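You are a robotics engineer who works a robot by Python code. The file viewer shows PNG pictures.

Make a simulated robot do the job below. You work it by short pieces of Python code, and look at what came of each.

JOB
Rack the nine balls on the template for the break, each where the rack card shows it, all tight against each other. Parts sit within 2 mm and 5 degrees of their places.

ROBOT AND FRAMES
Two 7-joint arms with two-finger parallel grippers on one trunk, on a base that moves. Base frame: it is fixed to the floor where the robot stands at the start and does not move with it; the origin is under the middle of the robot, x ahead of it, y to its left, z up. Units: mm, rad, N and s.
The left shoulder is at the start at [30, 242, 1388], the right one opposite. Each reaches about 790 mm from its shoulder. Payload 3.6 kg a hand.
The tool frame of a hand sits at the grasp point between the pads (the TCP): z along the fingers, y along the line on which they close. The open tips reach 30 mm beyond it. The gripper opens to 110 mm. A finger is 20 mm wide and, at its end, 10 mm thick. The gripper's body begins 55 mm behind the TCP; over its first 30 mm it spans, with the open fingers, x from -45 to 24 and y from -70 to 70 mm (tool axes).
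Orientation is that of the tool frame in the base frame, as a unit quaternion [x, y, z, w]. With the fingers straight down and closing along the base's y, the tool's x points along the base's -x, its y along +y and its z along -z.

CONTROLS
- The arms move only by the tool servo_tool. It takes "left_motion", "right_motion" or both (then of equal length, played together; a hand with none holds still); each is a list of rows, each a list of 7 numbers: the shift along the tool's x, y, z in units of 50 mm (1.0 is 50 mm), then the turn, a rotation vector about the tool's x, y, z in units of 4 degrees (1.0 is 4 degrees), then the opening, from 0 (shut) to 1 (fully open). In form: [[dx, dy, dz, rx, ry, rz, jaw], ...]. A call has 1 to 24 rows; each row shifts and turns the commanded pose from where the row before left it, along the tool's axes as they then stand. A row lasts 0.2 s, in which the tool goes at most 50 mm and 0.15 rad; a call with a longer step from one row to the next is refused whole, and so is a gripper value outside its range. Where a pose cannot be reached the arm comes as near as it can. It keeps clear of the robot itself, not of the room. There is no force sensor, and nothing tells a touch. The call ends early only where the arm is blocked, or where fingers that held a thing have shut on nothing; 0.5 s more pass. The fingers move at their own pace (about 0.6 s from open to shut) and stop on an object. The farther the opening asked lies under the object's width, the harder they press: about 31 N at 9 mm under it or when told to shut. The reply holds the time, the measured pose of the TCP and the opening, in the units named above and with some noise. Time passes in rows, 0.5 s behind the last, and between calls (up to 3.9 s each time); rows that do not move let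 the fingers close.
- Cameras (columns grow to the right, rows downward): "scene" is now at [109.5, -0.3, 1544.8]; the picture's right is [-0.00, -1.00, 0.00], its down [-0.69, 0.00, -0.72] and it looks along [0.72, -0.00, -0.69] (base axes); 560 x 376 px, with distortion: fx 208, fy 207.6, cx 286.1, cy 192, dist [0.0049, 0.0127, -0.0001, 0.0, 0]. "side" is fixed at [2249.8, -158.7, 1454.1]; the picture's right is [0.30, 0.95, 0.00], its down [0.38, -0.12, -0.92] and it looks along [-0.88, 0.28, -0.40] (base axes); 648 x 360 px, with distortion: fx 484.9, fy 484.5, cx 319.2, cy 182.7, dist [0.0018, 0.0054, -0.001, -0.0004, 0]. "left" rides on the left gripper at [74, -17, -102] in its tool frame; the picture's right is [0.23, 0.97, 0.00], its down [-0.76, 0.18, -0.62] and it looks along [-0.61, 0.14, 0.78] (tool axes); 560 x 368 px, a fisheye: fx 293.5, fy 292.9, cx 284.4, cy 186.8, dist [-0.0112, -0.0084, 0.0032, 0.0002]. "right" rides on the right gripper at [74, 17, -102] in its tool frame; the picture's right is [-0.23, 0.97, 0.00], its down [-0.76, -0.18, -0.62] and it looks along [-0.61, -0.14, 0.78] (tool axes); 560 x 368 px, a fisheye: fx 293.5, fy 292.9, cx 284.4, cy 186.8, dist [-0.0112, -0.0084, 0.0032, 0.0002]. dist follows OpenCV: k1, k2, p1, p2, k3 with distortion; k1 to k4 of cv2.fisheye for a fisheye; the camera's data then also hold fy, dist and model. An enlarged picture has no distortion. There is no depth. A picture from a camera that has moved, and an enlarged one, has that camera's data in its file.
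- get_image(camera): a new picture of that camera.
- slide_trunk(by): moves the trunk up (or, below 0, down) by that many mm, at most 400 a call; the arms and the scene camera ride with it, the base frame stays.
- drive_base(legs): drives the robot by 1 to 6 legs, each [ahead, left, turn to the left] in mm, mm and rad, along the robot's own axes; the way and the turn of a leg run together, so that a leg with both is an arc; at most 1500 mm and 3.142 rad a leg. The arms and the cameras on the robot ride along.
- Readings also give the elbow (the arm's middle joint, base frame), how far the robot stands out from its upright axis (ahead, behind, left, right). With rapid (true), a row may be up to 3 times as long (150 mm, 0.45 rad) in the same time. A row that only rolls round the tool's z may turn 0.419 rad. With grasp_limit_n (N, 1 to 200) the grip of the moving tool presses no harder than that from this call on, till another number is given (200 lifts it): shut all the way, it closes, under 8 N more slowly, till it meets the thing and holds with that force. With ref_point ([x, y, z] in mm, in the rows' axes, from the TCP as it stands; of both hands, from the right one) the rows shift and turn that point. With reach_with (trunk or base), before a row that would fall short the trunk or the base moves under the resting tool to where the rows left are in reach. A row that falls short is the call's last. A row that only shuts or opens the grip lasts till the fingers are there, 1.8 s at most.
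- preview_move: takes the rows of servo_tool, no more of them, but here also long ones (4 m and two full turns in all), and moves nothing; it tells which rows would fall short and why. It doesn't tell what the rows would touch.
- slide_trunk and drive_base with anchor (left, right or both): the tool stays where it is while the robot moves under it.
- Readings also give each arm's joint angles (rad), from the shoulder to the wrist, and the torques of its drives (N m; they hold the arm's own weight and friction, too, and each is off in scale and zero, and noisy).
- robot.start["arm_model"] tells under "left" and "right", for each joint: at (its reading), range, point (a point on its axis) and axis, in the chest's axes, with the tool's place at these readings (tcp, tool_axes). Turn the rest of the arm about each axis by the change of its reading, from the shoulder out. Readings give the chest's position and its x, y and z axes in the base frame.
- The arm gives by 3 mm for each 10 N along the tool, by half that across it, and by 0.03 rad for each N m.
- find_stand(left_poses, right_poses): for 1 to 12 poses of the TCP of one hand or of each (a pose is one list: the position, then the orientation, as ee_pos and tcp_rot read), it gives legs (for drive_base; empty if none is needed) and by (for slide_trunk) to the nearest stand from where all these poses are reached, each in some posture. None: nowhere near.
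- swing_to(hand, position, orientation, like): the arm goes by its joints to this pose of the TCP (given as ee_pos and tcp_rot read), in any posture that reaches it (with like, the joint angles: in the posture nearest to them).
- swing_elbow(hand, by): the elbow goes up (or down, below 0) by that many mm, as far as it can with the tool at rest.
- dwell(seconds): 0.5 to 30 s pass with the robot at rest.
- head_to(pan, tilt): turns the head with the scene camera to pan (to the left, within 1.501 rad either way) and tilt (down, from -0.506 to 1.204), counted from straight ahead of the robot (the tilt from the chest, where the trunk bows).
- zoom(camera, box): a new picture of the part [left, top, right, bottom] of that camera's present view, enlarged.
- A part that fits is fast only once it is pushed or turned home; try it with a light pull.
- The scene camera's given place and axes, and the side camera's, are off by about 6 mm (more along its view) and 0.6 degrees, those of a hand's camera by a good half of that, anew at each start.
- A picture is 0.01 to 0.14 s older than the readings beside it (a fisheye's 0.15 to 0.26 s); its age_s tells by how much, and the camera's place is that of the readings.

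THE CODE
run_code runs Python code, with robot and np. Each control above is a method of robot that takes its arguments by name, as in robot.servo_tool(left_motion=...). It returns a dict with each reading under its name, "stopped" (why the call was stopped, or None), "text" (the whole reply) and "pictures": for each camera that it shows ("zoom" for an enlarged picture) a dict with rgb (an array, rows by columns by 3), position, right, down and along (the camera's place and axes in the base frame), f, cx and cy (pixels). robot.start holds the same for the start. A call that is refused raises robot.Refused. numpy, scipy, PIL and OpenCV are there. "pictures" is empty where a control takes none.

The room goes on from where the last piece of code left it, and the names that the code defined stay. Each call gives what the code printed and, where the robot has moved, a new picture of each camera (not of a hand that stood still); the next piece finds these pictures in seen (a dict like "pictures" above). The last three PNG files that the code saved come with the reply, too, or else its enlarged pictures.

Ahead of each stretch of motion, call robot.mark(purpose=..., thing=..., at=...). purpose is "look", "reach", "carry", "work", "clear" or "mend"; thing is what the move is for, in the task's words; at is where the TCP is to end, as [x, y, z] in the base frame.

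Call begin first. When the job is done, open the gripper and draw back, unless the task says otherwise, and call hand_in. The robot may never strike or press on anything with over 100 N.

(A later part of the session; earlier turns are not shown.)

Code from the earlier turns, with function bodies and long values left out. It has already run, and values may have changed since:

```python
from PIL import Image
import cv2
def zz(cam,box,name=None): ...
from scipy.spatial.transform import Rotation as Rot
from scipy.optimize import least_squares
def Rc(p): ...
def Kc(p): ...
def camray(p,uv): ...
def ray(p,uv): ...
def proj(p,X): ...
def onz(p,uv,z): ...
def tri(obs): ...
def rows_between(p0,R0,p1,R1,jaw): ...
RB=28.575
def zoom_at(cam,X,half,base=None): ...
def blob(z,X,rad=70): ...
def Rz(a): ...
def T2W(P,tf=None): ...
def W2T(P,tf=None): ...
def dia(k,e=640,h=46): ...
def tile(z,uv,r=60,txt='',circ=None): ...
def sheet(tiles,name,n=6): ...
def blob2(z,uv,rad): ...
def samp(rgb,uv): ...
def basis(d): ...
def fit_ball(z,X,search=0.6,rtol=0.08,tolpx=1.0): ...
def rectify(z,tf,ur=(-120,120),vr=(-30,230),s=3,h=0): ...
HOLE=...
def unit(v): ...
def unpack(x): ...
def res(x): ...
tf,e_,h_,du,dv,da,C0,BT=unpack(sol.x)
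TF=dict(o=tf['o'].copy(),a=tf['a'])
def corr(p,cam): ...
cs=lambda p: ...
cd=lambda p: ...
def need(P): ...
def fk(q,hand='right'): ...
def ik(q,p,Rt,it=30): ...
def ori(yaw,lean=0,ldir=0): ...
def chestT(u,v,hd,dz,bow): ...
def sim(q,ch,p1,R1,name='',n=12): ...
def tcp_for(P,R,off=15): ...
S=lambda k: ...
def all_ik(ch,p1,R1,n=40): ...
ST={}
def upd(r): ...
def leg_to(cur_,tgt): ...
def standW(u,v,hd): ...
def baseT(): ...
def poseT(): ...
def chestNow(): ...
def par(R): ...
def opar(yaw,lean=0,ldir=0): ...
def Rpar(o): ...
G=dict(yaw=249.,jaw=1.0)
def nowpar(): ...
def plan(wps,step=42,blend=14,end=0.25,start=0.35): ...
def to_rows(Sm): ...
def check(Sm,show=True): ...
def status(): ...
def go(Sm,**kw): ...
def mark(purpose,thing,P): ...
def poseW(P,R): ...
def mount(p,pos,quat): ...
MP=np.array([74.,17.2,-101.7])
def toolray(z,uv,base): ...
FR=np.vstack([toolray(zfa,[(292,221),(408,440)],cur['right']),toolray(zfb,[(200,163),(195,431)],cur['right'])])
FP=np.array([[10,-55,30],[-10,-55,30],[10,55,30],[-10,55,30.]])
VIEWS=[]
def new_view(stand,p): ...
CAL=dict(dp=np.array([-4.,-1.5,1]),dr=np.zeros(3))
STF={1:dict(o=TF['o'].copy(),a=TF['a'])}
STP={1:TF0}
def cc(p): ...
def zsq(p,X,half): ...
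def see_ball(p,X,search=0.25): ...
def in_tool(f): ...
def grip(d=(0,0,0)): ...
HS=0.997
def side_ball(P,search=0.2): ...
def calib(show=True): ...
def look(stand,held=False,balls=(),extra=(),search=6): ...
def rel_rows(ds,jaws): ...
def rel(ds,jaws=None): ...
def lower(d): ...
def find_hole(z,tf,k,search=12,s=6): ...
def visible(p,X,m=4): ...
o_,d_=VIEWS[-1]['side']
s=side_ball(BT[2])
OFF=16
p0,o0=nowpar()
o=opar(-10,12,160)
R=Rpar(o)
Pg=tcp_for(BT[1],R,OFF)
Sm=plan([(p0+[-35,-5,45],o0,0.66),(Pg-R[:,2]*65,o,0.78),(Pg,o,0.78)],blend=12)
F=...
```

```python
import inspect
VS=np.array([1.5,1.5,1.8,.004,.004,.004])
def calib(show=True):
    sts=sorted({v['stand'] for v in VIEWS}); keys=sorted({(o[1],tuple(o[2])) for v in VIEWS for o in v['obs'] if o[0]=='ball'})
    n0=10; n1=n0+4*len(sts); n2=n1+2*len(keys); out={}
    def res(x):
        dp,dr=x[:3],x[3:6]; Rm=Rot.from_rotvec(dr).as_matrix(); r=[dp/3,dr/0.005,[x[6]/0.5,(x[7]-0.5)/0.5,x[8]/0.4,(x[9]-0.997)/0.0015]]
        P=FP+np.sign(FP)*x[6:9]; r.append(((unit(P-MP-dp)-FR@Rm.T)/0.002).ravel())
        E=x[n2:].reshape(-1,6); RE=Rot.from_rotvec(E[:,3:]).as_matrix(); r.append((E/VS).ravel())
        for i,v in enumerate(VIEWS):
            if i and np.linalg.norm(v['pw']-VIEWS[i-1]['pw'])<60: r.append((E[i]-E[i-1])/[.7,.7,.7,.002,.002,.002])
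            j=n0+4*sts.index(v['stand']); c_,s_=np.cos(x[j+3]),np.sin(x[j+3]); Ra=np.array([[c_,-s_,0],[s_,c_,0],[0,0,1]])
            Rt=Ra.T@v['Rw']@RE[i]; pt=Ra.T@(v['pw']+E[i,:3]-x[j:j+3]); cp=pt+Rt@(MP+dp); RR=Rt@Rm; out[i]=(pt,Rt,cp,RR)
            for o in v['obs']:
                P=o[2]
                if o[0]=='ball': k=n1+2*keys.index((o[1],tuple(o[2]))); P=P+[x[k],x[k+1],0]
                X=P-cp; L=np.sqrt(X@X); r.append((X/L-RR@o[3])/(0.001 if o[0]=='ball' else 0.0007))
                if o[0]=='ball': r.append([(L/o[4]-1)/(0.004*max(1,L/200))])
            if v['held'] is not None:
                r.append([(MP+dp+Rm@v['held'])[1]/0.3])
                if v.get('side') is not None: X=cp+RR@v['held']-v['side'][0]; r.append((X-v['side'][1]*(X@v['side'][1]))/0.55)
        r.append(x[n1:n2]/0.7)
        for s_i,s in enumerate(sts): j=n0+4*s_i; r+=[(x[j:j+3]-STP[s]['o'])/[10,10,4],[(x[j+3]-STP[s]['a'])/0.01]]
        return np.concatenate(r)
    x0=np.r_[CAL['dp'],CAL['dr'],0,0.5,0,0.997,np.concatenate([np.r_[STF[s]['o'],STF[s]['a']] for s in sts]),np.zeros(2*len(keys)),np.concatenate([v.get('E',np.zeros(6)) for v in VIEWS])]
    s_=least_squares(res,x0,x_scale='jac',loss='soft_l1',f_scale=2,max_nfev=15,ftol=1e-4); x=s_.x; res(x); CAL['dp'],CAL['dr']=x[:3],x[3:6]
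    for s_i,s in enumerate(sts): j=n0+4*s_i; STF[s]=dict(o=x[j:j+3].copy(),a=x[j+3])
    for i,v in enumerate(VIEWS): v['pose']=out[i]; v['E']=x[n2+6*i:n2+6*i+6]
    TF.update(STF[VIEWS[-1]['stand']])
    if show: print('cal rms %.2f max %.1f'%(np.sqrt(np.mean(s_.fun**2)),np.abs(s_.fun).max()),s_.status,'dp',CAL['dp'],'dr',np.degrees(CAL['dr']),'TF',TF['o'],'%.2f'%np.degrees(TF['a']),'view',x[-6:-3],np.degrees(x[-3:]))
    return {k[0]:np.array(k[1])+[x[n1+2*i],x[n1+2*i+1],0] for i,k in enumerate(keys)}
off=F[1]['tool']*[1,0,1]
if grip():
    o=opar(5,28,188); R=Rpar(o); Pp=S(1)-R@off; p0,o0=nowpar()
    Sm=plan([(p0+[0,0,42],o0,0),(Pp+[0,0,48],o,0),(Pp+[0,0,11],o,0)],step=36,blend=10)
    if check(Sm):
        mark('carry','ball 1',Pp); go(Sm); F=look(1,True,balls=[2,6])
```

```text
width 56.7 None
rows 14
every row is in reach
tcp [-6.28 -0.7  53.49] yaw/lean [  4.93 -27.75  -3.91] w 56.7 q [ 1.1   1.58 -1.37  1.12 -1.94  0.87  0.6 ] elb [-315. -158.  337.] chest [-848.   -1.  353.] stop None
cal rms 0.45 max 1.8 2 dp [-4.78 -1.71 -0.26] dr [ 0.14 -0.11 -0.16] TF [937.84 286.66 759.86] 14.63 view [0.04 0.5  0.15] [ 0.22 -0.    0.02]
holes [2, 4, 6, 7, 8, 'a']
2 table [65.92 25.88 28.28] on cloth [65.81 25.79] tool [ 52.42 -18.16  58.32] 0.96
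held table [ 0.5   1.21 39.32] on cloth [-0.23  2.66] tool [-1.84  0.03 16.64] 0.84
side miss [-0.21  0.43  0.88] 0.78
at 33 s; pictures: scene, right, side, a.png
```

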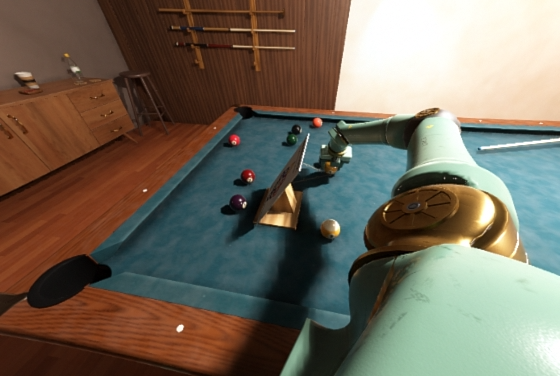

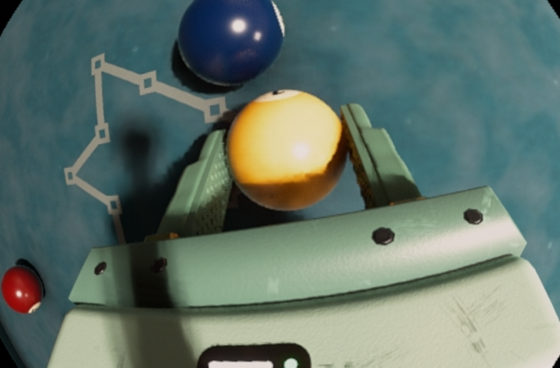

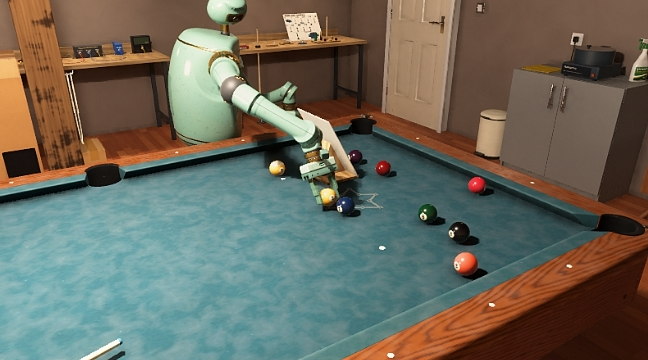

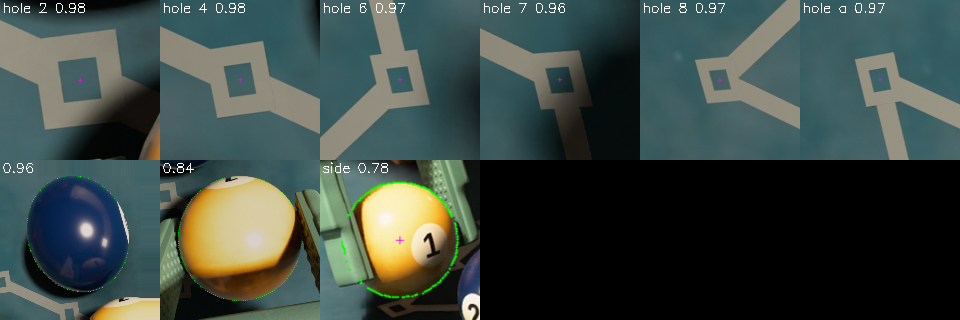

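```python
lower(S(1)-[0,0,0.2]-F['held']['T'])
F=look(1,True,balls=[2])
```

```text
tcp [-7.77 -0.31 44.34] yaw/lean [  4.95 -27.75  -3.92] w 56.7 q [ 1.09  1.58 -1.38  1.12 -1.93  0.84  0.63] elb [-315. -157.  335.] chest [-848.   -1.  354.] stop None
cal rms 0.44 max 1.8 2 dp [-4.86 -1.66 -0.27] dr [ 0.16 -0.09 -0.15] TF [937.78 286.63 759.79] 14.64 view [0.47 0.37 0.3 ] [0.1  0.02 0.03]
holes [2, 4, 6, 7, 8, 'a']
2 table [65.92 25.87 28.07] on cloth [65.71 25.7 ] tool [ 58.72 -20.06  51.44] 0.83
held table [-1.74 -0.66 29.95] on cloth [-1.83 -0.47] tool [-1.84  0.05 16.62] 0.87
side miss [-0.12  0.29  0.54] 0.81
at 34 s; pictures: scene, right, side, a.png
```

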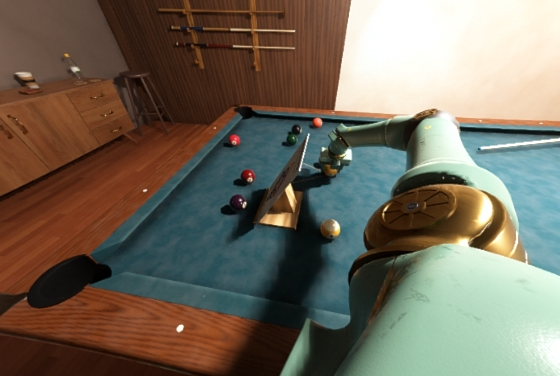

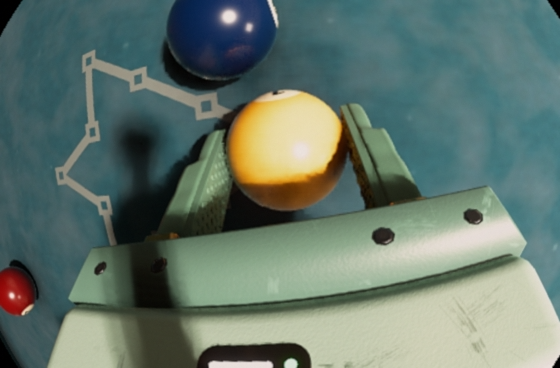

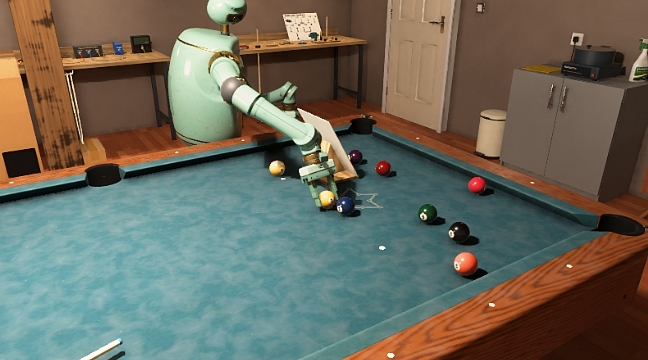

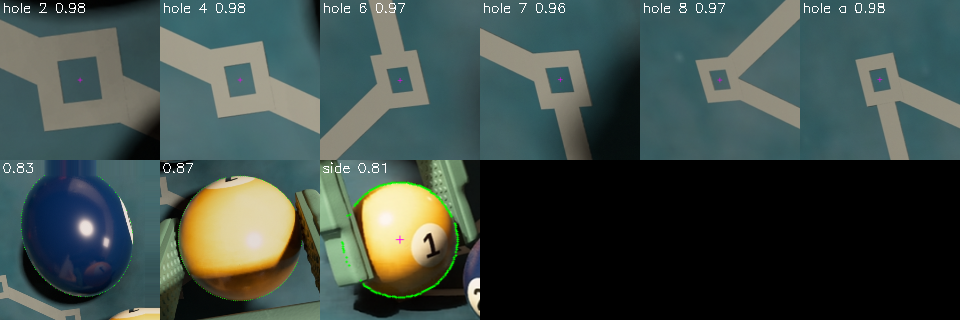

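```python
rel([[1.2,0.4,-0.6],[0,0,-0.8]])
F=look(1,True,balls=[2])
```

```text
tcp [-8.02 -0.31 45.11] yaw/lean [  4.95 -27.74  -3.8 ] w 56.7 q [ 1.09  1.57 -1.38  1.11 -1.92  0.84  0.62] elb [-316. -158.  335.] chest [-848.   -1.  354.] stop None
cal rms 0.45 max 2.2 2 dp [-4.97 -1.65 -0.21] dr [ 0.16 -0.06 -0.14] TF [937.95 286.72 759.76] 14.64 view [-0.99 -0.44 -0.38] [0.03 0.02 0.01]
holes [2, 4, 6, 7, 8, 'a']
2 table [65.89 25.81 28.27] on cloth [65.76 25.71] tool [ 58.75 -20.83  49.76] 0.85
held table [-0.94 -1.38 28.74] on cloth [-0.95 -1.35] tool [-1.89  0.04 16.7 ] 0.87
side miss [-0.17 -0.16  0.11] 0.84
at 35 s; pictures: scene, side, a.png
```

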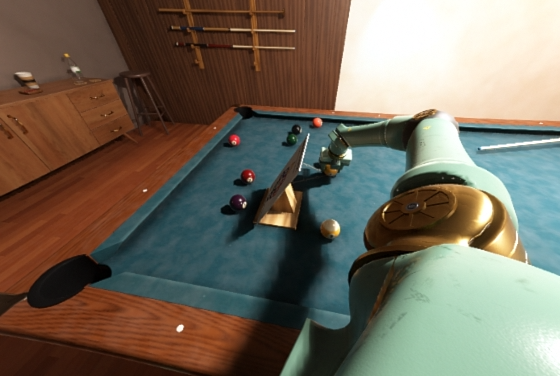

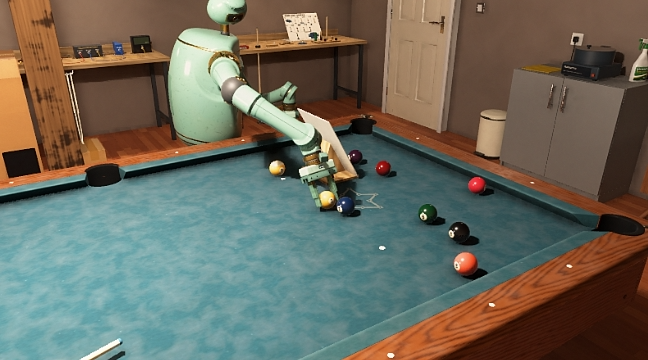

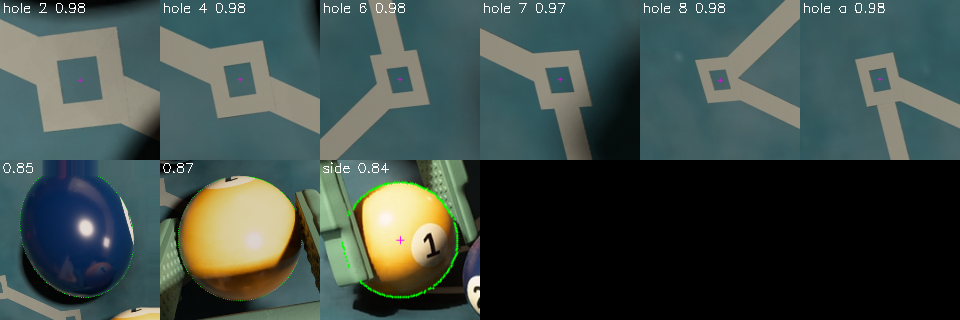

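```python
mark('clear','ball 1',poseT()[0]+[0,0,60])
rel([[0,0,0]],[0.62])
BT[1]=S(1).copy()
F=look(1,False,balls=[2],extra=[1]); s=side_ball(BT[1]); print(s['P'],s['frac'])
```

```text
tcp [-7.1  -1.27 44.44] yaw/lean [  4.94 -27.74  -3.8 ] w 68.3 q [ 1.09  1.57 -1.38  1.1  -1.92  0.84  0.61] elb [-317. -157.  337.] chest [-848.   -1.  354.] stop None
cal rms 0.46 max 2.8 2 dp [-4.97 -1.65 -0.25] dr [ 0.16 -0.05 -0.14] TF [937.83 286.72 759.88] 14.64 view [ 0.89  0.04 -0.68] [-0.03  0.04 -0.02]
holes [2, 4, 6, 7, 8, 'a']
2 table [65.73 25.68 28.55] on cloth [65.72 25.67] tool [ 58.19 -20.53  48.81] 0.86
1 table [ 0.15 -0.51 28.87] on cloth [ 0.13 -0.47] tool [-1.29 -0.42 16.51] 0.92
[ 0.1   0.47 28.58] 0.9
at 35 s; pictures: scene, right, side, a.png
```

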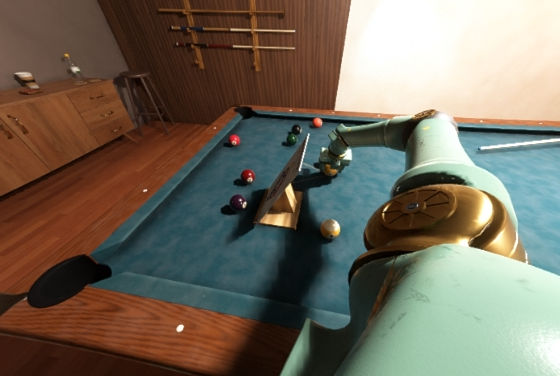

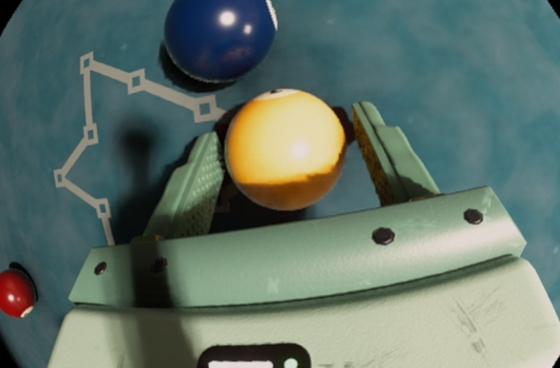

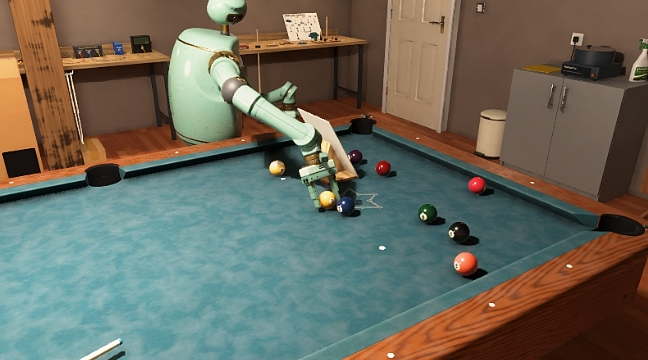

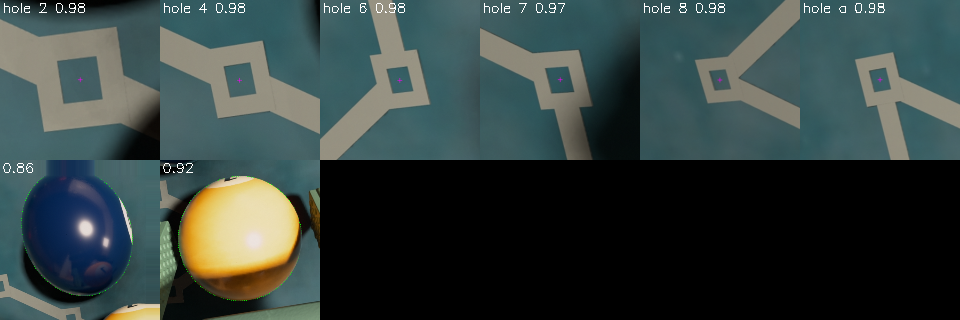

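```python
VIEWS[-1]['obs'].append(('ball',1,BT[1].copy(),F[1]['raw'],F[1]['L']))
p0,o0=nowpar(); R0=Rpar(o0); o=opar(-20,12,250); R=Rpar(o); Pg=tcp_for(BT[9],R,OFF)-[0,0,1.5]
Sm=plan([(p0-R0[:,2]*60,o0,0.66),(Pg-R[:,2]*65,o,0.78),(Pg,o,0.78)],blend=12)
if check(Sm):
    mark('reach','ball 9',Pg); go(Sm); F=look(1,False,balls=[9])
```

```text
rows 12
every row is in reach
tcp [-325.85  -13.99   45.12] yaw/lean [-19.83  -4.11 -11.71] w 86.3 q [ 1.31  2.08 -1.77  2.29 -2.12  0.86  1.64] elb [-392. -280.  403.] chest [-848.   -1.  353.] stop None
cal rms 0.45 max 2.8 2 dp [-5.01 -1.65 -0.2 ] dr [ 0.16 -0.05 -0.14] TF [937.86 286.72 759.78] 14.65 view [-0.19 -0.01  0.49] [ 0. -0. -0.]
holes []
9 table [-325.22   -7.87   28.55] on cloth [-325.21   -7.88] tool [-2.62 -1.48 17.13] 0.99
at 38 s; pictures: scene, right, side, a.png
```

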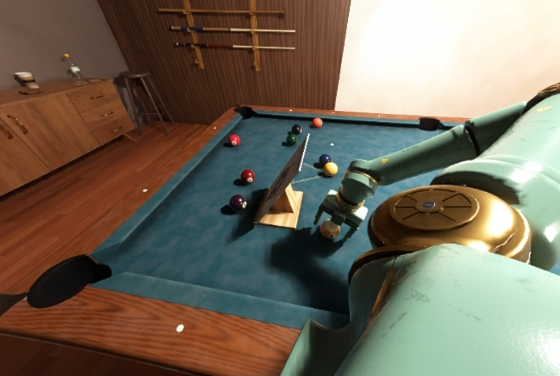

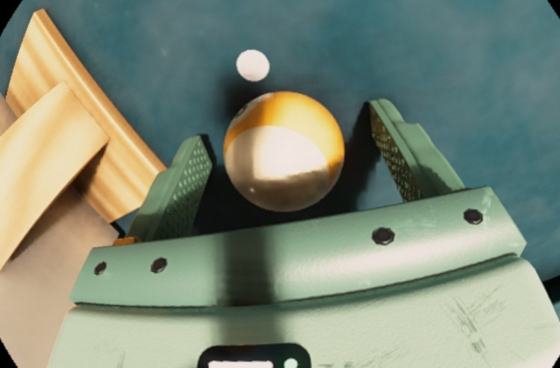

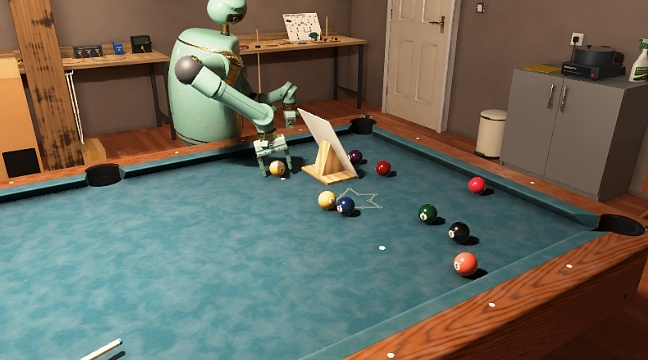

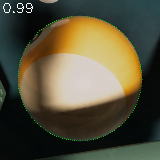

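```python
off=F[9]['tool']*[1,0,1]
if grip():
    p0,o0=nowpar()
    Sm=plan([(p0+[0,-12,60],o0,0),([-240,-45,335],opar(0,25,188),0)],step=40,blend=14)
    if check(Sm):
        mark('carry','ball 9',S(9)+[0,0,17]); go(Sm)
```

```text
width 56.2 None
rows 10
every row is in reach
tcp [-241.32  -43.2   334.32] yaw/lean [ -0.05 -24.9   -3.43] w 56.2 q [ 1.2   2.39 -0.81  2.16 -1.91  1.63  0.7 ] elb [-462. -309.  487.] chest [-849.   -1.  355.] stop None
at 42 s; pictures: scene, right, side
```

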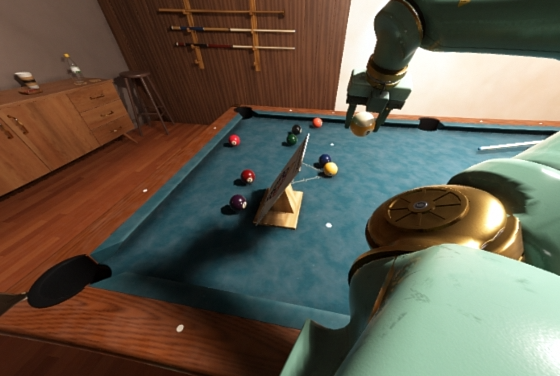

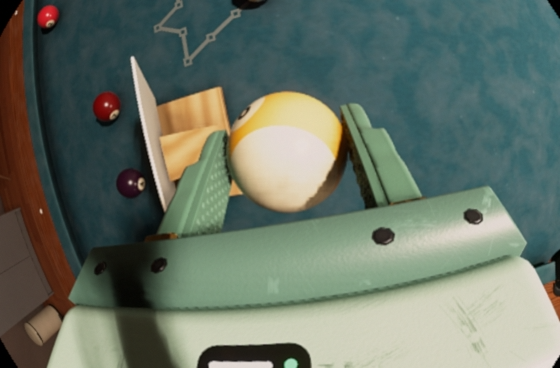

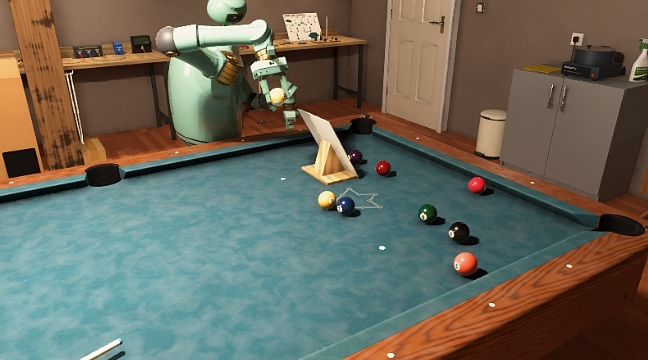

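```python
pts=[np.array(ST['robot x, y, heading']),standW(-965,640,69),standW(-640,965,-21),standW(25,945,-21)]
legs=[leg_to(a_,b_) for a_,b_ in zip(pts[:-1],pts[1:])]; print(np.array(legs))
r=upd(robot.drive_base(legs=legs)); print(r['text']); print(baseT()); G['yaw']=270.; status()
```

```text
[[638.58 339.8   -0.  ]
 [476.6  182.95  -1.57]
 [628.   219.64   0.  ]]
t: 61.0
left_ee_pos: [1134.0, 1319.3, 740.0]
left_tcp_rot: [0.04, 0.999, 0.001, -0.002]
left_gripper_width: 109.7
left_joint angles: [0.583, 0.384, -0.787, 2.039, 1.646, -2.609, 2.035]
left_joint torques: [5.84, -0.4, 3.75, 4.95, 0.02, 0.01, 0.05]
left_elbow: [984.3, 1550.3, 840.1]
right_ee_pos: [941.8, 628.9, 1094.1]
right_tcp_rot: [0.782, -0.585, 0.189, 0.105]
right_gripper_width: 56.2
right_joint angles: [1.206, 2.391, -0.806, 2.166, -1.906, 1.634, 0.696]
right_joint torques: [-0.8, 7.74, 6.17, -4.47, -0.48, -0.4, -0.12]
right_elbow: [624.7, 767.3, 1246.2]
trunk travel left (down, up): [-227.0, 536.0]
robot x, y, heading: [734.4, 1230.3, -0.078]
stands out: [451.0, 319.0, 410.0, 631.0]
chest position: [811.8, 1221.9, 1114.0]
chest axes: [[0.9723, -0.0777, -0.2207], [0.0797, 0.9968, 0.0006], [0.2199, -0.0182, 0.9754]]
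head pan, tilt: [-1.002, 0.7]
cut short: leg 2
[ 41.75 964.37 -19.12]
tcp [ 90.34 330.07 334.32] yaw/lean [271.75  -4.12  24.62] w 56.2 q [ 1.21  2.39 -0.81  2.17 -1.91  1.63  0.7 ] elb [-181.  544.  486.] chest [115. 937. 354.] stop None
at 61 s; pictures: scene, right, left, side
```

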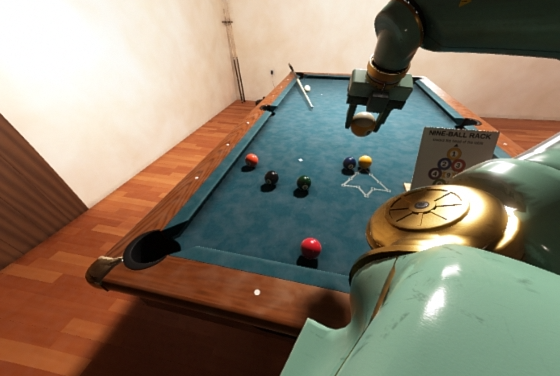

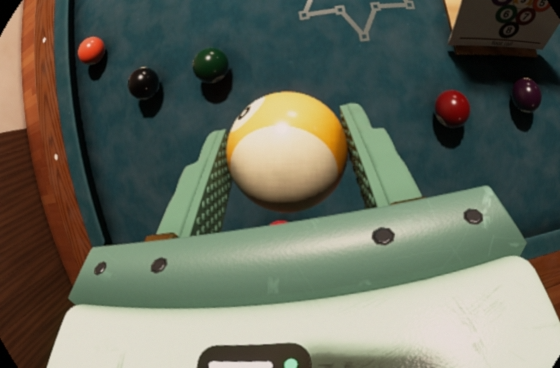

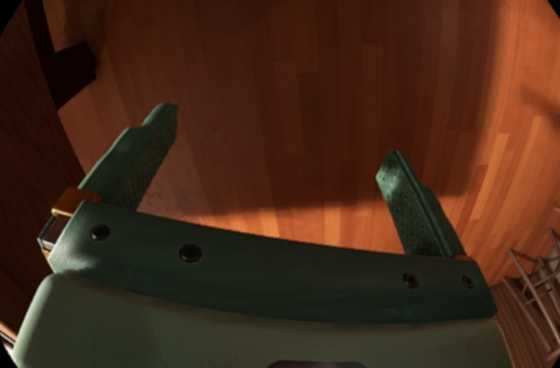

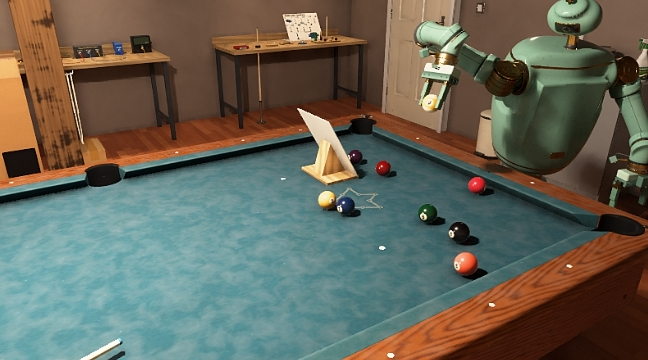

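```python
print({k:v for k,v in r.items() if k in('stopped','cut short')})
STF[2]=dict(o=TF['o'].copy(),a=TF['a']); STP[2]=dict(o=TF['o'].copy(),a=TF['a'])
p=seen['right']; v=new_view(2,p); tiles=[]
for k in(5,8,6,7,4):
    f=see_ball(p,T2W(BT[k]),0.7); tiles.append(f['tile']); print(k,W2T(f['X'])-BT[k],f['frac']); v['obs'].append(('ball',k,BT[k].copy(),f['raw'],f['L']))
calib(); print(baseT(),W2T(ST['left_ee_pos'])); sheet(tiles,'a.png',5)
for k in (1,2,3,4,5,6,7,8): print(k,side_ball(BT[k])['P']-BT[k])
z=zz('scene',[400,115,510,200],'b.png')
zl=zz('left',[0,0,200,220]); Image.fromarray(np.clip((zl['rgb']/255.)**0.6*255,0,255).astype(np.uint8)).save('c.png')
```

```text
{'stopped': None, 'cut short': 'leg 2'}
5 [-3.59  0.15  0.09] 0.9388888888888889
8 [ 0.31 -0.96 -4.4 ] 0.7888888888888889
6 [-1.42 -0.85 -3.12] 0.8277777777777777
7 [-3.43  0.31 -1.83] 0.9222222222222223
4 [-4.05  0.48 -1.51] 0.8722222222222222
cal rms 0.43 max 2.8 2 dp [-5.01 -1.63 -0.21] dr [ 0.17 -0.05 -0.14] TF [935.38 286.17 759.53] 14.62 view [0.06 0.01 0.05] [0.04 0.01 0.  ]
[ 43.79 964.3  -19.09] [452.92 949.57 -19.53]
1 [-0.1   0.09 -0.  ]
2 [-0.14 -0.49 -0.  ]
3 [-0.25  0.36  0.  ]
4 [ 0.74 -0.43  0.  ]
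5 [0.06 0.06 0.  ]
6 [ 0.45 -0.31  0.  ]
7 [ 0.22 -0.13  0.  ]
8 [ 0.19 -0.09  0.  ]
at 61 s; pictures: a.png, b.png, c.png
```

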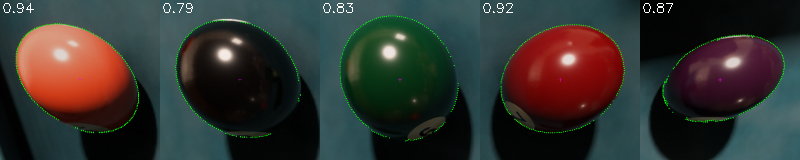

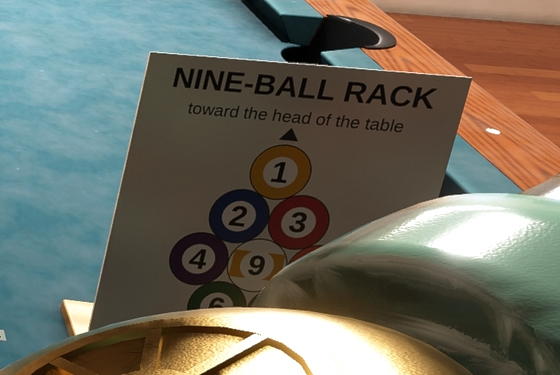

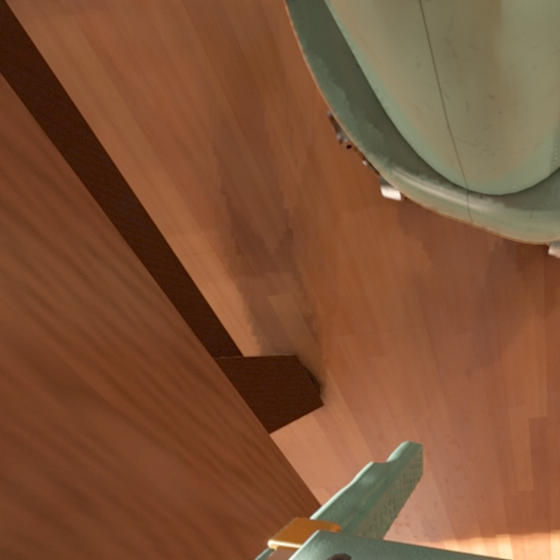

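```python
L=leg_to(np.array(ST['robot x, y, heading']),standW(32,877,-21)); print(L)
r=upd(robot.drive_base(legs=[L])); print(r['stopped'],r.get('cut short'),baseT()); status()
if not r['stopped']:
    o=opar(270,12,80); R=Rpar(o); Pp=S(9)-R@off
    Sm=plan([(Pp+[0,0,60],o,0),(Pp+[0,0,10],o,0)],step=40,blend=12)
    if check(Sm):
        mark('carry','ball 9',Pp); go(Sm); F=look(2,True,balls=[1,2,6])
```

```text
[18.844428524958815, -86.05242924962111, -0.033398945079754286]
None None [ 28.06 879.   -21.21]
tcp [ 60.41 239.85 333.87] yaw/lean [269.86  -3.3   24.72] w 56.2 q [ 1.21  2.39 -0.81  2.16 -1.91  1.63  0.7 ] elb [-203.  461.  484.] chest [104. 848. 355.] stop None
rows 10
every row is in reach
tcp [  2.   101.51  58.17] yaw/lean [270.17   1.9   11.79] w 56.2 q [ 1.23  1.89 -1.61  1.46 -1.78  1.05  0.52] elb [-131.  353.  384.] chest [105. 847. 352.] stop None
cal rms 0.44 max 2.8 2 dp [-5.06 -1.61 -0.17] dr [ 0.19 -0.03 -0.14] TF [937.2  287.01 759.52] 14.73 view [-0.73 -0.53 -0.08] [0.03 0.14 0.07]
holes [2, 3, 4, 5, 'b']
2 table [66.12 25.68 27.84] on cloth [65.72 25.82] tool [ 66.72 -67.97  42.19] 0.91
6 table [242.41 206.9   26.1 ] on cloth [238.07 204.3 ] tool [-110.55 -243.36    0.59] 0.40
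held table [-1.19 99.42 40.81] on cloth [ -0.11 103.67] tool [-2.84  0.07 16.34] 0.92
side miss [-0.71 -0.59  0.48] 0.61
at 65 s; pictures: scene, right, left, side, a.png
```

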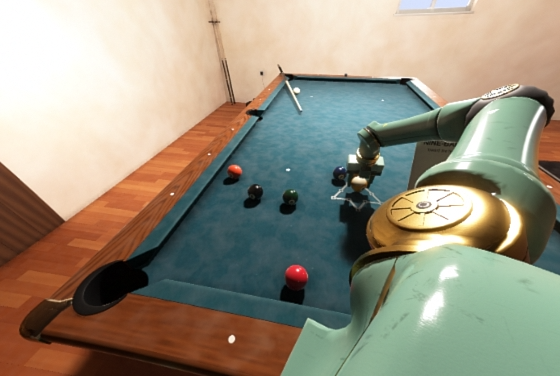

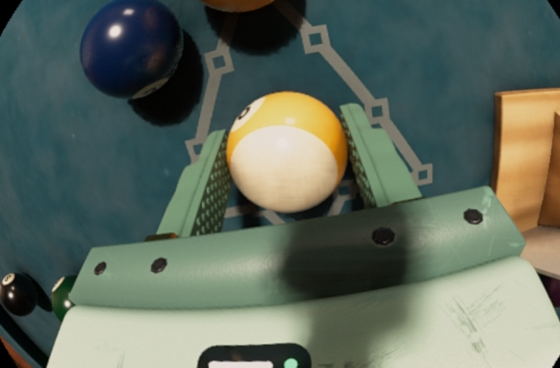

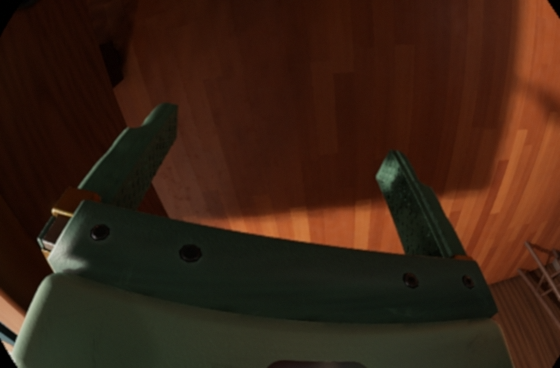

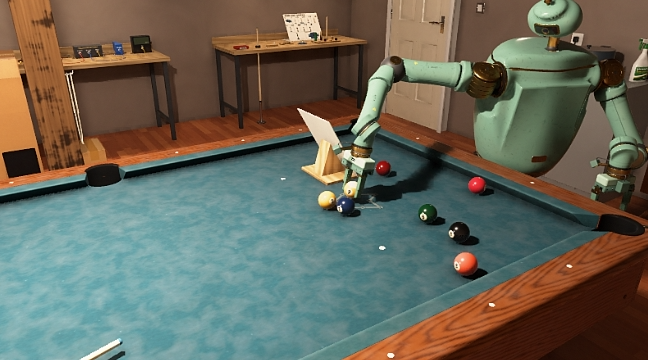

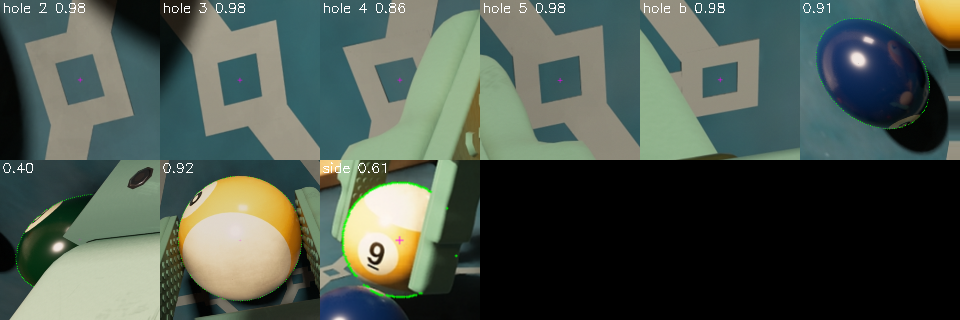

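```python
T9=np.array([0.5,98.7,RB])
lower(T9+[0,0,0.2]-F['held']['T'])
F=look(2,True,balls=[1,2])
```

```text
tcp [  0.97 100.03  46.08] yaw/lean [270.06   1.86  11.87] w 56.2 q [ 1.27  1.86 -1.67  1.43 -1.79  1.02  0.53] elb [-128.  349.  380.] chest [103. 848. 354.] stop None
cal rms 0.52 max 4.9 2 dp [-5.12 -1.59 -0.12] dr [ 0.2  -0.02 -0.14] TF [937.05 285.97 759.35] 14.72 view [0.19 1.79 0.29] [0.1  0.05 0.01]
holes [2, 3, 5, 7, 'b']
2 table [66.13 25.56 27.94] on cloth [65.76 25.7 ] tool [ 69.63 -64.83  30.32] 0.92
held table [ 1.56 99.66 28.71] on cloth [ 1.57 99.71] tool [-2.86  0.05 16.33] 0.87
side miss [ 0.61  0.74 -0.1 ] 0.51
at 66 s; pictures: scene, right, side, a.png
```

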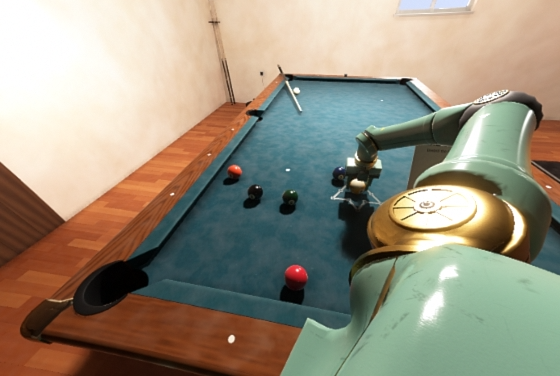

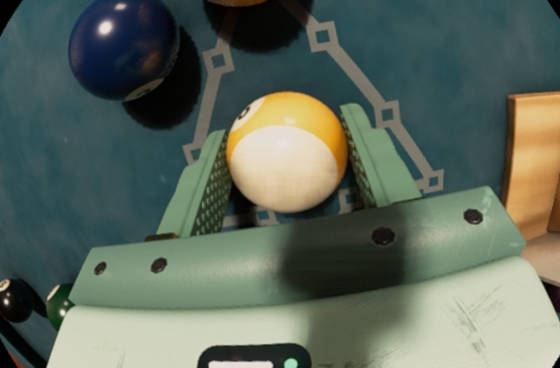

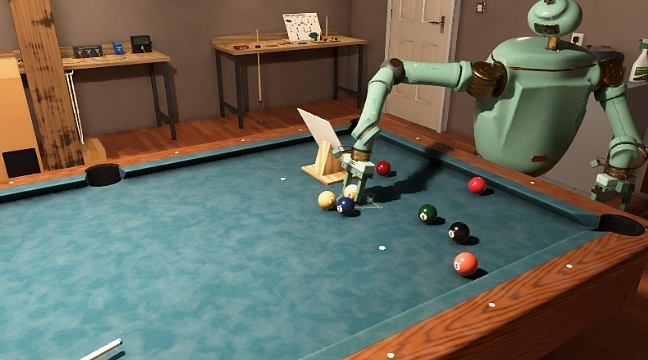

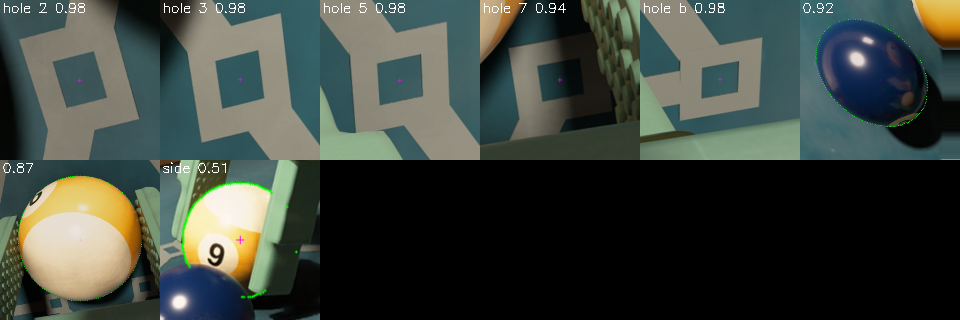

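```python
def pose_only(v):
    """pose of one view from what it sees, with the mount held fixed"""
    Rm=Rot.from_rotvec(CAL['dr']).as_matrix(); Ra=Rz(TF['a']); out={}
    def res(E):
        Rt=Ra.T@v['Rw']@Rot.from_rotvec(E[3:]).as_matrix(); pt=Ra.T@(v['pw']+E[:3]-TF['o']); cp=pt+Rt@(MP+CAL['dp']); RR=Rt@Rm; out['p']=(pt,Rt,cp,RR); r=[E/[1.8,1.8,1.8,.003,.003,.003]]
        for o in v['obs']:
            X=o[2]-cp; L=np.linalg.norm(X); r.append((X/L-RR@o[3])/(0.0007 if o[0]=='hole' else np.hypot(0.001,0.3/L)))
            if o[0]=='ball': r.append([(L/o[4]-1)/(0.005*max(1,L/200))])
        if v.get('side') is not None: X=cp+RR@v['held']-v['side'][0]; r.append((X-v['side'][1]*(X@v['side'][1]))/0.7)
        return np.concatenate(r)
    s_=least_squares(res,np.zeros(6),x_scale='jac',loss='soft_l1',f_scale=2); res(s_.x); v['pose']=out['p']; v['E']=s_.x
    print('pose max res %.1f'%np.abs(s_.fun).max(),'shift',Ra.T@s_.x[:3],np.degrees(s_.x[3:]))
def look(stand,held=False,balls=(),extra=(),search=6):
    p=robot.get_image(camera='right')['pictures']['right']; v=new_view(stand,p); tiles=[]; F={}; Ri=Rot.from_rotvec(CAL['dr']).inv(); hs=[]
    for k in HOLE:
        P=np.r_[np.array(HOLE[k])*HS,0.2]; X=T2W(P)
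        if not visible(p,X) or np.linalg.norm(X-p['position'])>330: continue
        z=cc(zsq(p,X,36)); Xh,q=find_hole(z,TF,k,search)
        if q>0.88:
            v['obs'].append(('hole',k,P,Ri.apply(unit(Xh-z['position'])@v['Rw']))); hs.append(k); tiles.append(tile(z,proj(z,Xh)[0],150,f'hole {k} {q:.2f}'))
    for k in list(balls)+list(extra):
        X=T2W(BT[k])
        if not visible(p,X): continue
        try: f=see_ball(p,X)
        except Exception as e: print(k,e); continue
        tiles.append(f['tile'])
        if f['frac']>0.3: F[k]=f
        if f['frac']>0.5 and k in balls: v['obs'].append(('ball',k,BT[k].copy(),f['raw'],f['L']))
    if held:
        f=see_ball(p,v['pw']+v['Rw']@[0,0,16]); v['held']=f['raw']*f['L']; F['held']=f; tiles.append(f['tile'])
        s=side_ball(W2T(f['X'])); tiles.append(s['tile'])
        if s['frac']>0.5: v['side']=(s['o'],s['dT'])
    pose_only(v); pt,Rt,cp,RR=v['pose']; print('holes',hs)
    for k,f in F.items():
        f['T']=cp+RR@f['raw']*f['L']; d=RR@f['raw']; f['P']=cp+d*(RB-cp[2])/d[2]; f['tool']=in_tool(f); print(k,'table',f['T'],'on cloth',f['P'][:2],'tool',f['tool'],'%.2f'%f['frac'])
    if held: X=F['held']['T']-s['o']; print('side miss',X-s['dT']*(X@s['dT']),'%.2f'%s['frac'])
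    if tiles: sheet(tiles,'a.png',min(6,len(tiles)))
    return F
BT[2]=np.array([65.85,25.7,RB]); BT[1]=np.array([0,-0.1,RB])
VIEWS.pop(); F=look(2,True,balls=[1,2])
d=(T9-F['held']['T'])*[1,1,0]; print(d)
rel([d*0.6,d*0.4]); F=look(2,True,balls=[1,2])
```

```text
pose max res 1.0 shift [0.66 1.69 0.24] [ 0.1   0.02 -0.01]
holes [2, 3, 5, 6, 7, 'b']
2 table [66.14 25.61 27.85] on cloth [65.73 25.76] tool [ 69.62 -64.81  30.32] 0.92
held table [ 1.58 99.68 28.66] on cloth [ 1.59 99.71] tool [-2.86  0.05 16.34] 0.87
side miss [ 0.63  0.76 -0.1 ] 0.48
[-1.08 -0.98 -0.  ]
tcp [  1.09 100.77  45.55] yaw/lean [270.07   1.92  11.78] w 56.2 q [ 1.27  1.86 -1.67  1.43 -1.78  1.02  0.53] elb [-128.  348.  380.] chest [103. 849. 354.] stop None
pose max res 1.2 shift [0.6  1.29 0.2 ] [ 0.13  0.06 -0.02]
holes [2, 3, 5, 6, 7, 'b']
2 table [66.13 25.55 27.69] on cloth [65.61 25.73] tool [ 69.09 -65.47  30.25] 0.90
held table [ 0.89 99.08 28.61] on cloth [ 0.89 99.1 ] tool [-2.86  0.05 16.3 ] 0.89
side miss [ 0.35  0.31 -0.21] 0.48
at 66 s; pictures: scene, side, a.png
```

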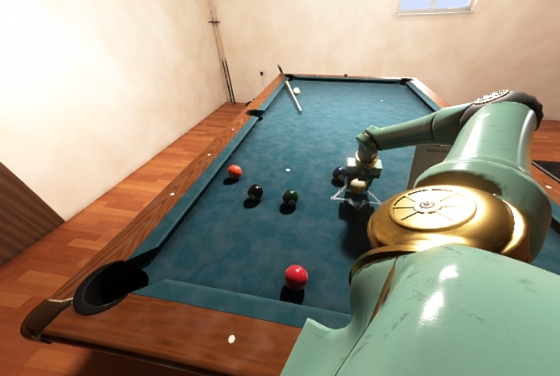

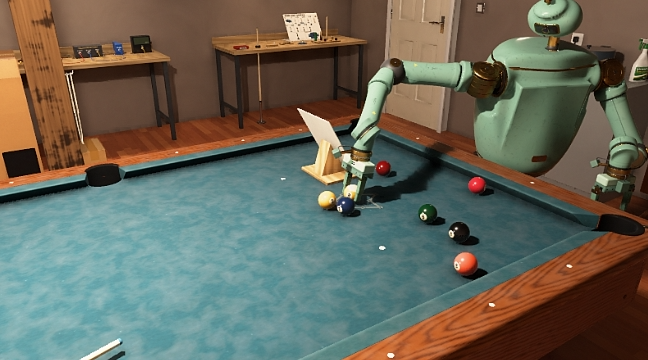

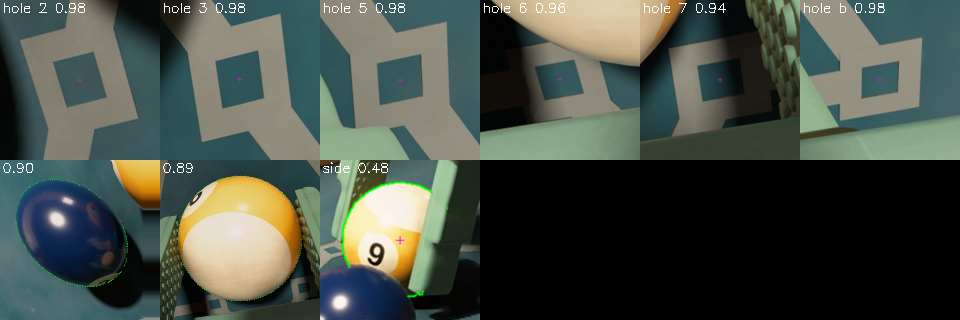

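```python
mark('clear','ball 9',poseT()[0]+[0,0,60])
rel([[0,0,0]],[0.62])
BT[9]=np.array([0.9,99.1,RB])
F=look(2,False,balls=[1,2],extra=[9])
p0,o0=nowpar(); R0=Rpar(o0); o=opar(280,18,310); R=Rpar(o); Pg=tcp_for(BT[3],R,OFF)-[0,0,1.5]
Sm=plan([(p0-R0[:,2]*70,o0,0.66),(Pg-R[:,2]*70,o,0.78),(Pg,o,0.78)],blend=12)
check(Sm); q=np.array(ST['right_joint angles']); ch=chestNow()
for s in Sm[2::2]: q=sim(q,ch,s[:3],Rpar(s[3:6]),n=4)
```

```text
tcp [-0.38 99.91 44.05] yaw/lean [270.07   1.92  11.78] w 68.5 q [ 1.27  1.86 -1.67  1.42 -1.78  1.02  0.53] elb [-128.  350.  378.] chest [103. 849. 354.] stop None
pose max res 1.2 shift [-0.41  0.46 -0.62] [ 0.09  0.04 -0.08]
holes [2, 3, 5, 6, 7]
2 table [66.18 25.61 27.76] on cloth [65.7  25.77] tool [ 68.59 -65.98  29.52] 0.92
9 table [ 0.23 98.82 28.56] on cloth [ 0.23 98.81] tool [-3.02  0.28 15.7 ] 0.93
rows 15
every row is in reach
           [ 1.25  1.97 -1.5   1.55 -1.86  1.21  0.5 ] err 0.000 elb [-149.  367.  401.] minz 384 wr [  9. 152. 289.] ext 469
           [ 1.2   2.02 -1.41  1.82 -1.94  1.34  0.64] err 0.000 elb [-155.  374.  415.] minz 405 wr [ 50. 205. 300.] ext 415
           [ 1.17  2.   -1.34  2.03 -1.99  1.46  0.78] err 0.000 elb [-148.  370.  415.] minz 415 wr [ 93. 258. 300.] ext 367
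           [ 1.16  1.91 -1.28  2.19 -2.01  1.59  0.93] err 0.000 elb [-130.  355.  404.] minz 404 wr [136. 312. 299.] ext 326
           [ 1.16  1.76 -1.22  2.31 -2.03  1.71  1.1 ] err 0.000 elb [-97. 333. 377.] minz 377 wr [179. 365. 295.] ext 296
           [ 1.17  1.53 -1.18  2.37 -2.03  1.81  1.28] err 0.000 elb [-44. 313. 337.] minz 337 wr [221. 419. 290.] ext 280
           [ 1.07  1.45 -1.28  2.38 -2.12  1.66  1.42] err 0.000 elb [-27. 311. 314.] minz 314 wr [219. 442. 238.] ext 279
at 68 s; pictures: scene, right, side, a.png
```

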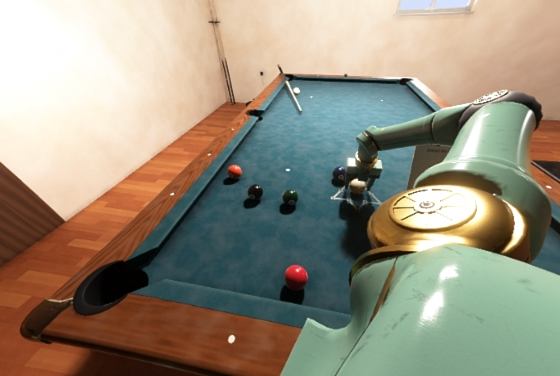

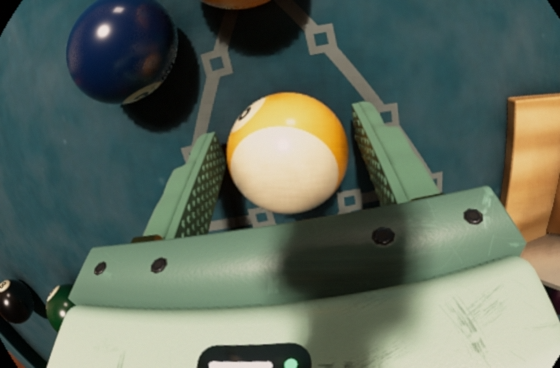

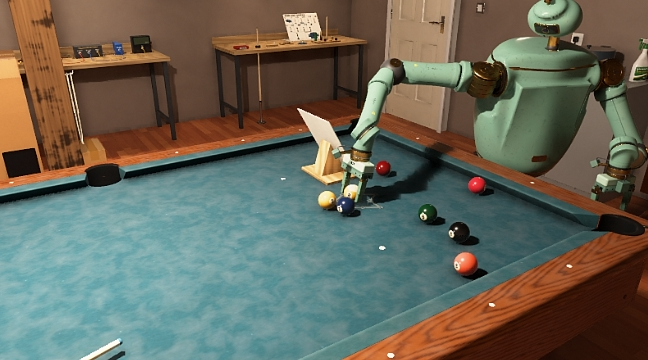

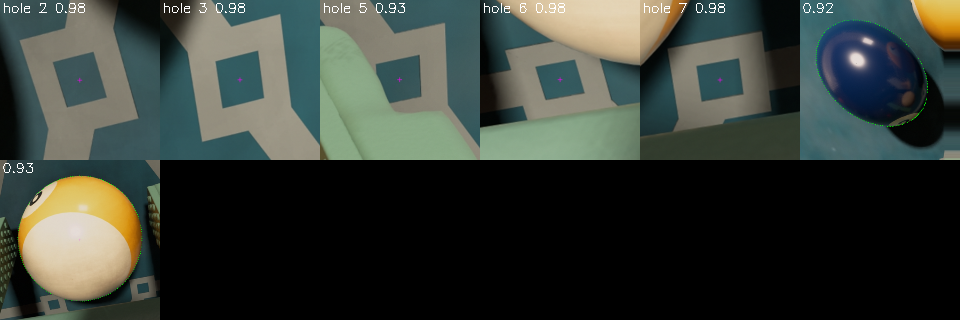

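```python
BT[9]=np.array([0.23,98.8,RB])
CARD=np.array([[u,91+t*131,239-t*227] for u in np.linspace(-341,-133,22) for t in np.linspace(0,1,27)]+[[u,v,13] for u in np.linspace(-328,-143,12) for v in np.linspace(96,230,12)])
def clear(Sm,skip=(),minw=0):
    best={}
    for a_,b_ in zip(Sm[:-1],Sm[1:]):
        for t in (0.25,0.5,0.75,1):
            s=a_+(b_-a_)*t; R=Rpar(s[3:6]); w=max(s[6]*110,minw)/2
            bx=[((-10,w,0),(10,w+10,30)),((-10,-w-10,0),(10,-w,30)),((-11,w,-55),(11,w+16,3)),((-11,-w-16,-55),(11,-w,3)),((-45,-78,-115),(30,78,-55)),((55,-5,-135),(100,40,-85)),((-55,-55,-245),(55,55,-135))]
            def dist(P):
                Q=(np.atleast_2d(P)-s[:3])@R; return min(np.linalg.norm(np.maximum(np.maximum(np.array(lo)-Q,Q-np.array(hi)),0),axis=1).min() for lo,hi in bx)
            D_={k:dist(BT[k])-RB for k in BT if k not in skip}; D_['card']=dist(CARD)
            Cn=np.array([[x,y,z] for lo,hi in bx for x in(lo[0],hi[0]) for y in(lo[1],hi[1]) for z in(lo[2],hi[2])])@R.T+s[:3]
            D_['cloth']=Cn[:,2].min(); D_['rail']=np.maximum(557-np.maximum(np.abs(Cn[:,0]),Cn[:,1]),Cn[:,2]-43).min()
            for k,d in D_.items(): best[k]=min(best.get(k,1e9),d)
    print('clearance',{k:round(float(d),1) for k,d in best.items() if d<45}); return min(best.values())>2.5 and best['card']>15
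def fetch(k,o,back=70,via=(),pre=70,jaw0=0.64):
    p0,o0=nowpar(); R0=Rpar(o0); R=Rpar(o); Pg=tcp_for(BT[k],R,OFF)-[0,0,1.0]
    Sm=plan([(p0-R0[:,2]*back,o0,jaw0)]+list(via)+[(Pg-R[:,2]*pre,o,0.76),(Pg,o,0.76)],blend=12)
    ok=clear(Sm)
    if check(Sm) and ok:
        mark('reach',f'ball {k}',Pg)
        if go(Sm): return look(2,False,extra=[k])
F=fetch(3,opar(298,18,300))
```

```text
clearance {2: 35.5, 3: 13.2, 9: 4.5, 'cloth': 10.6, 'rail': 25.6}
rows 15
every row is in reach
tcp [178.55 490.57  39.55] yaw/lean [297.65   9.11 -15.34] w 82.1 q [ 0.97  1.48 -1.26  2.38 -2.11  1.52  1.13] elb [-35. 314. 312.] chest [106. 849. 354.] stop None
pose max res 0.0 shift [0. 0. 0.] [0. 0. 0.]
holes []
3 table [174.78 496.89  28.93] on cloth [174.63 497.29] tool [-3.68  1.   13.7 ] 0.88
at 71 s; pictures: scene, right, side, a.png
```

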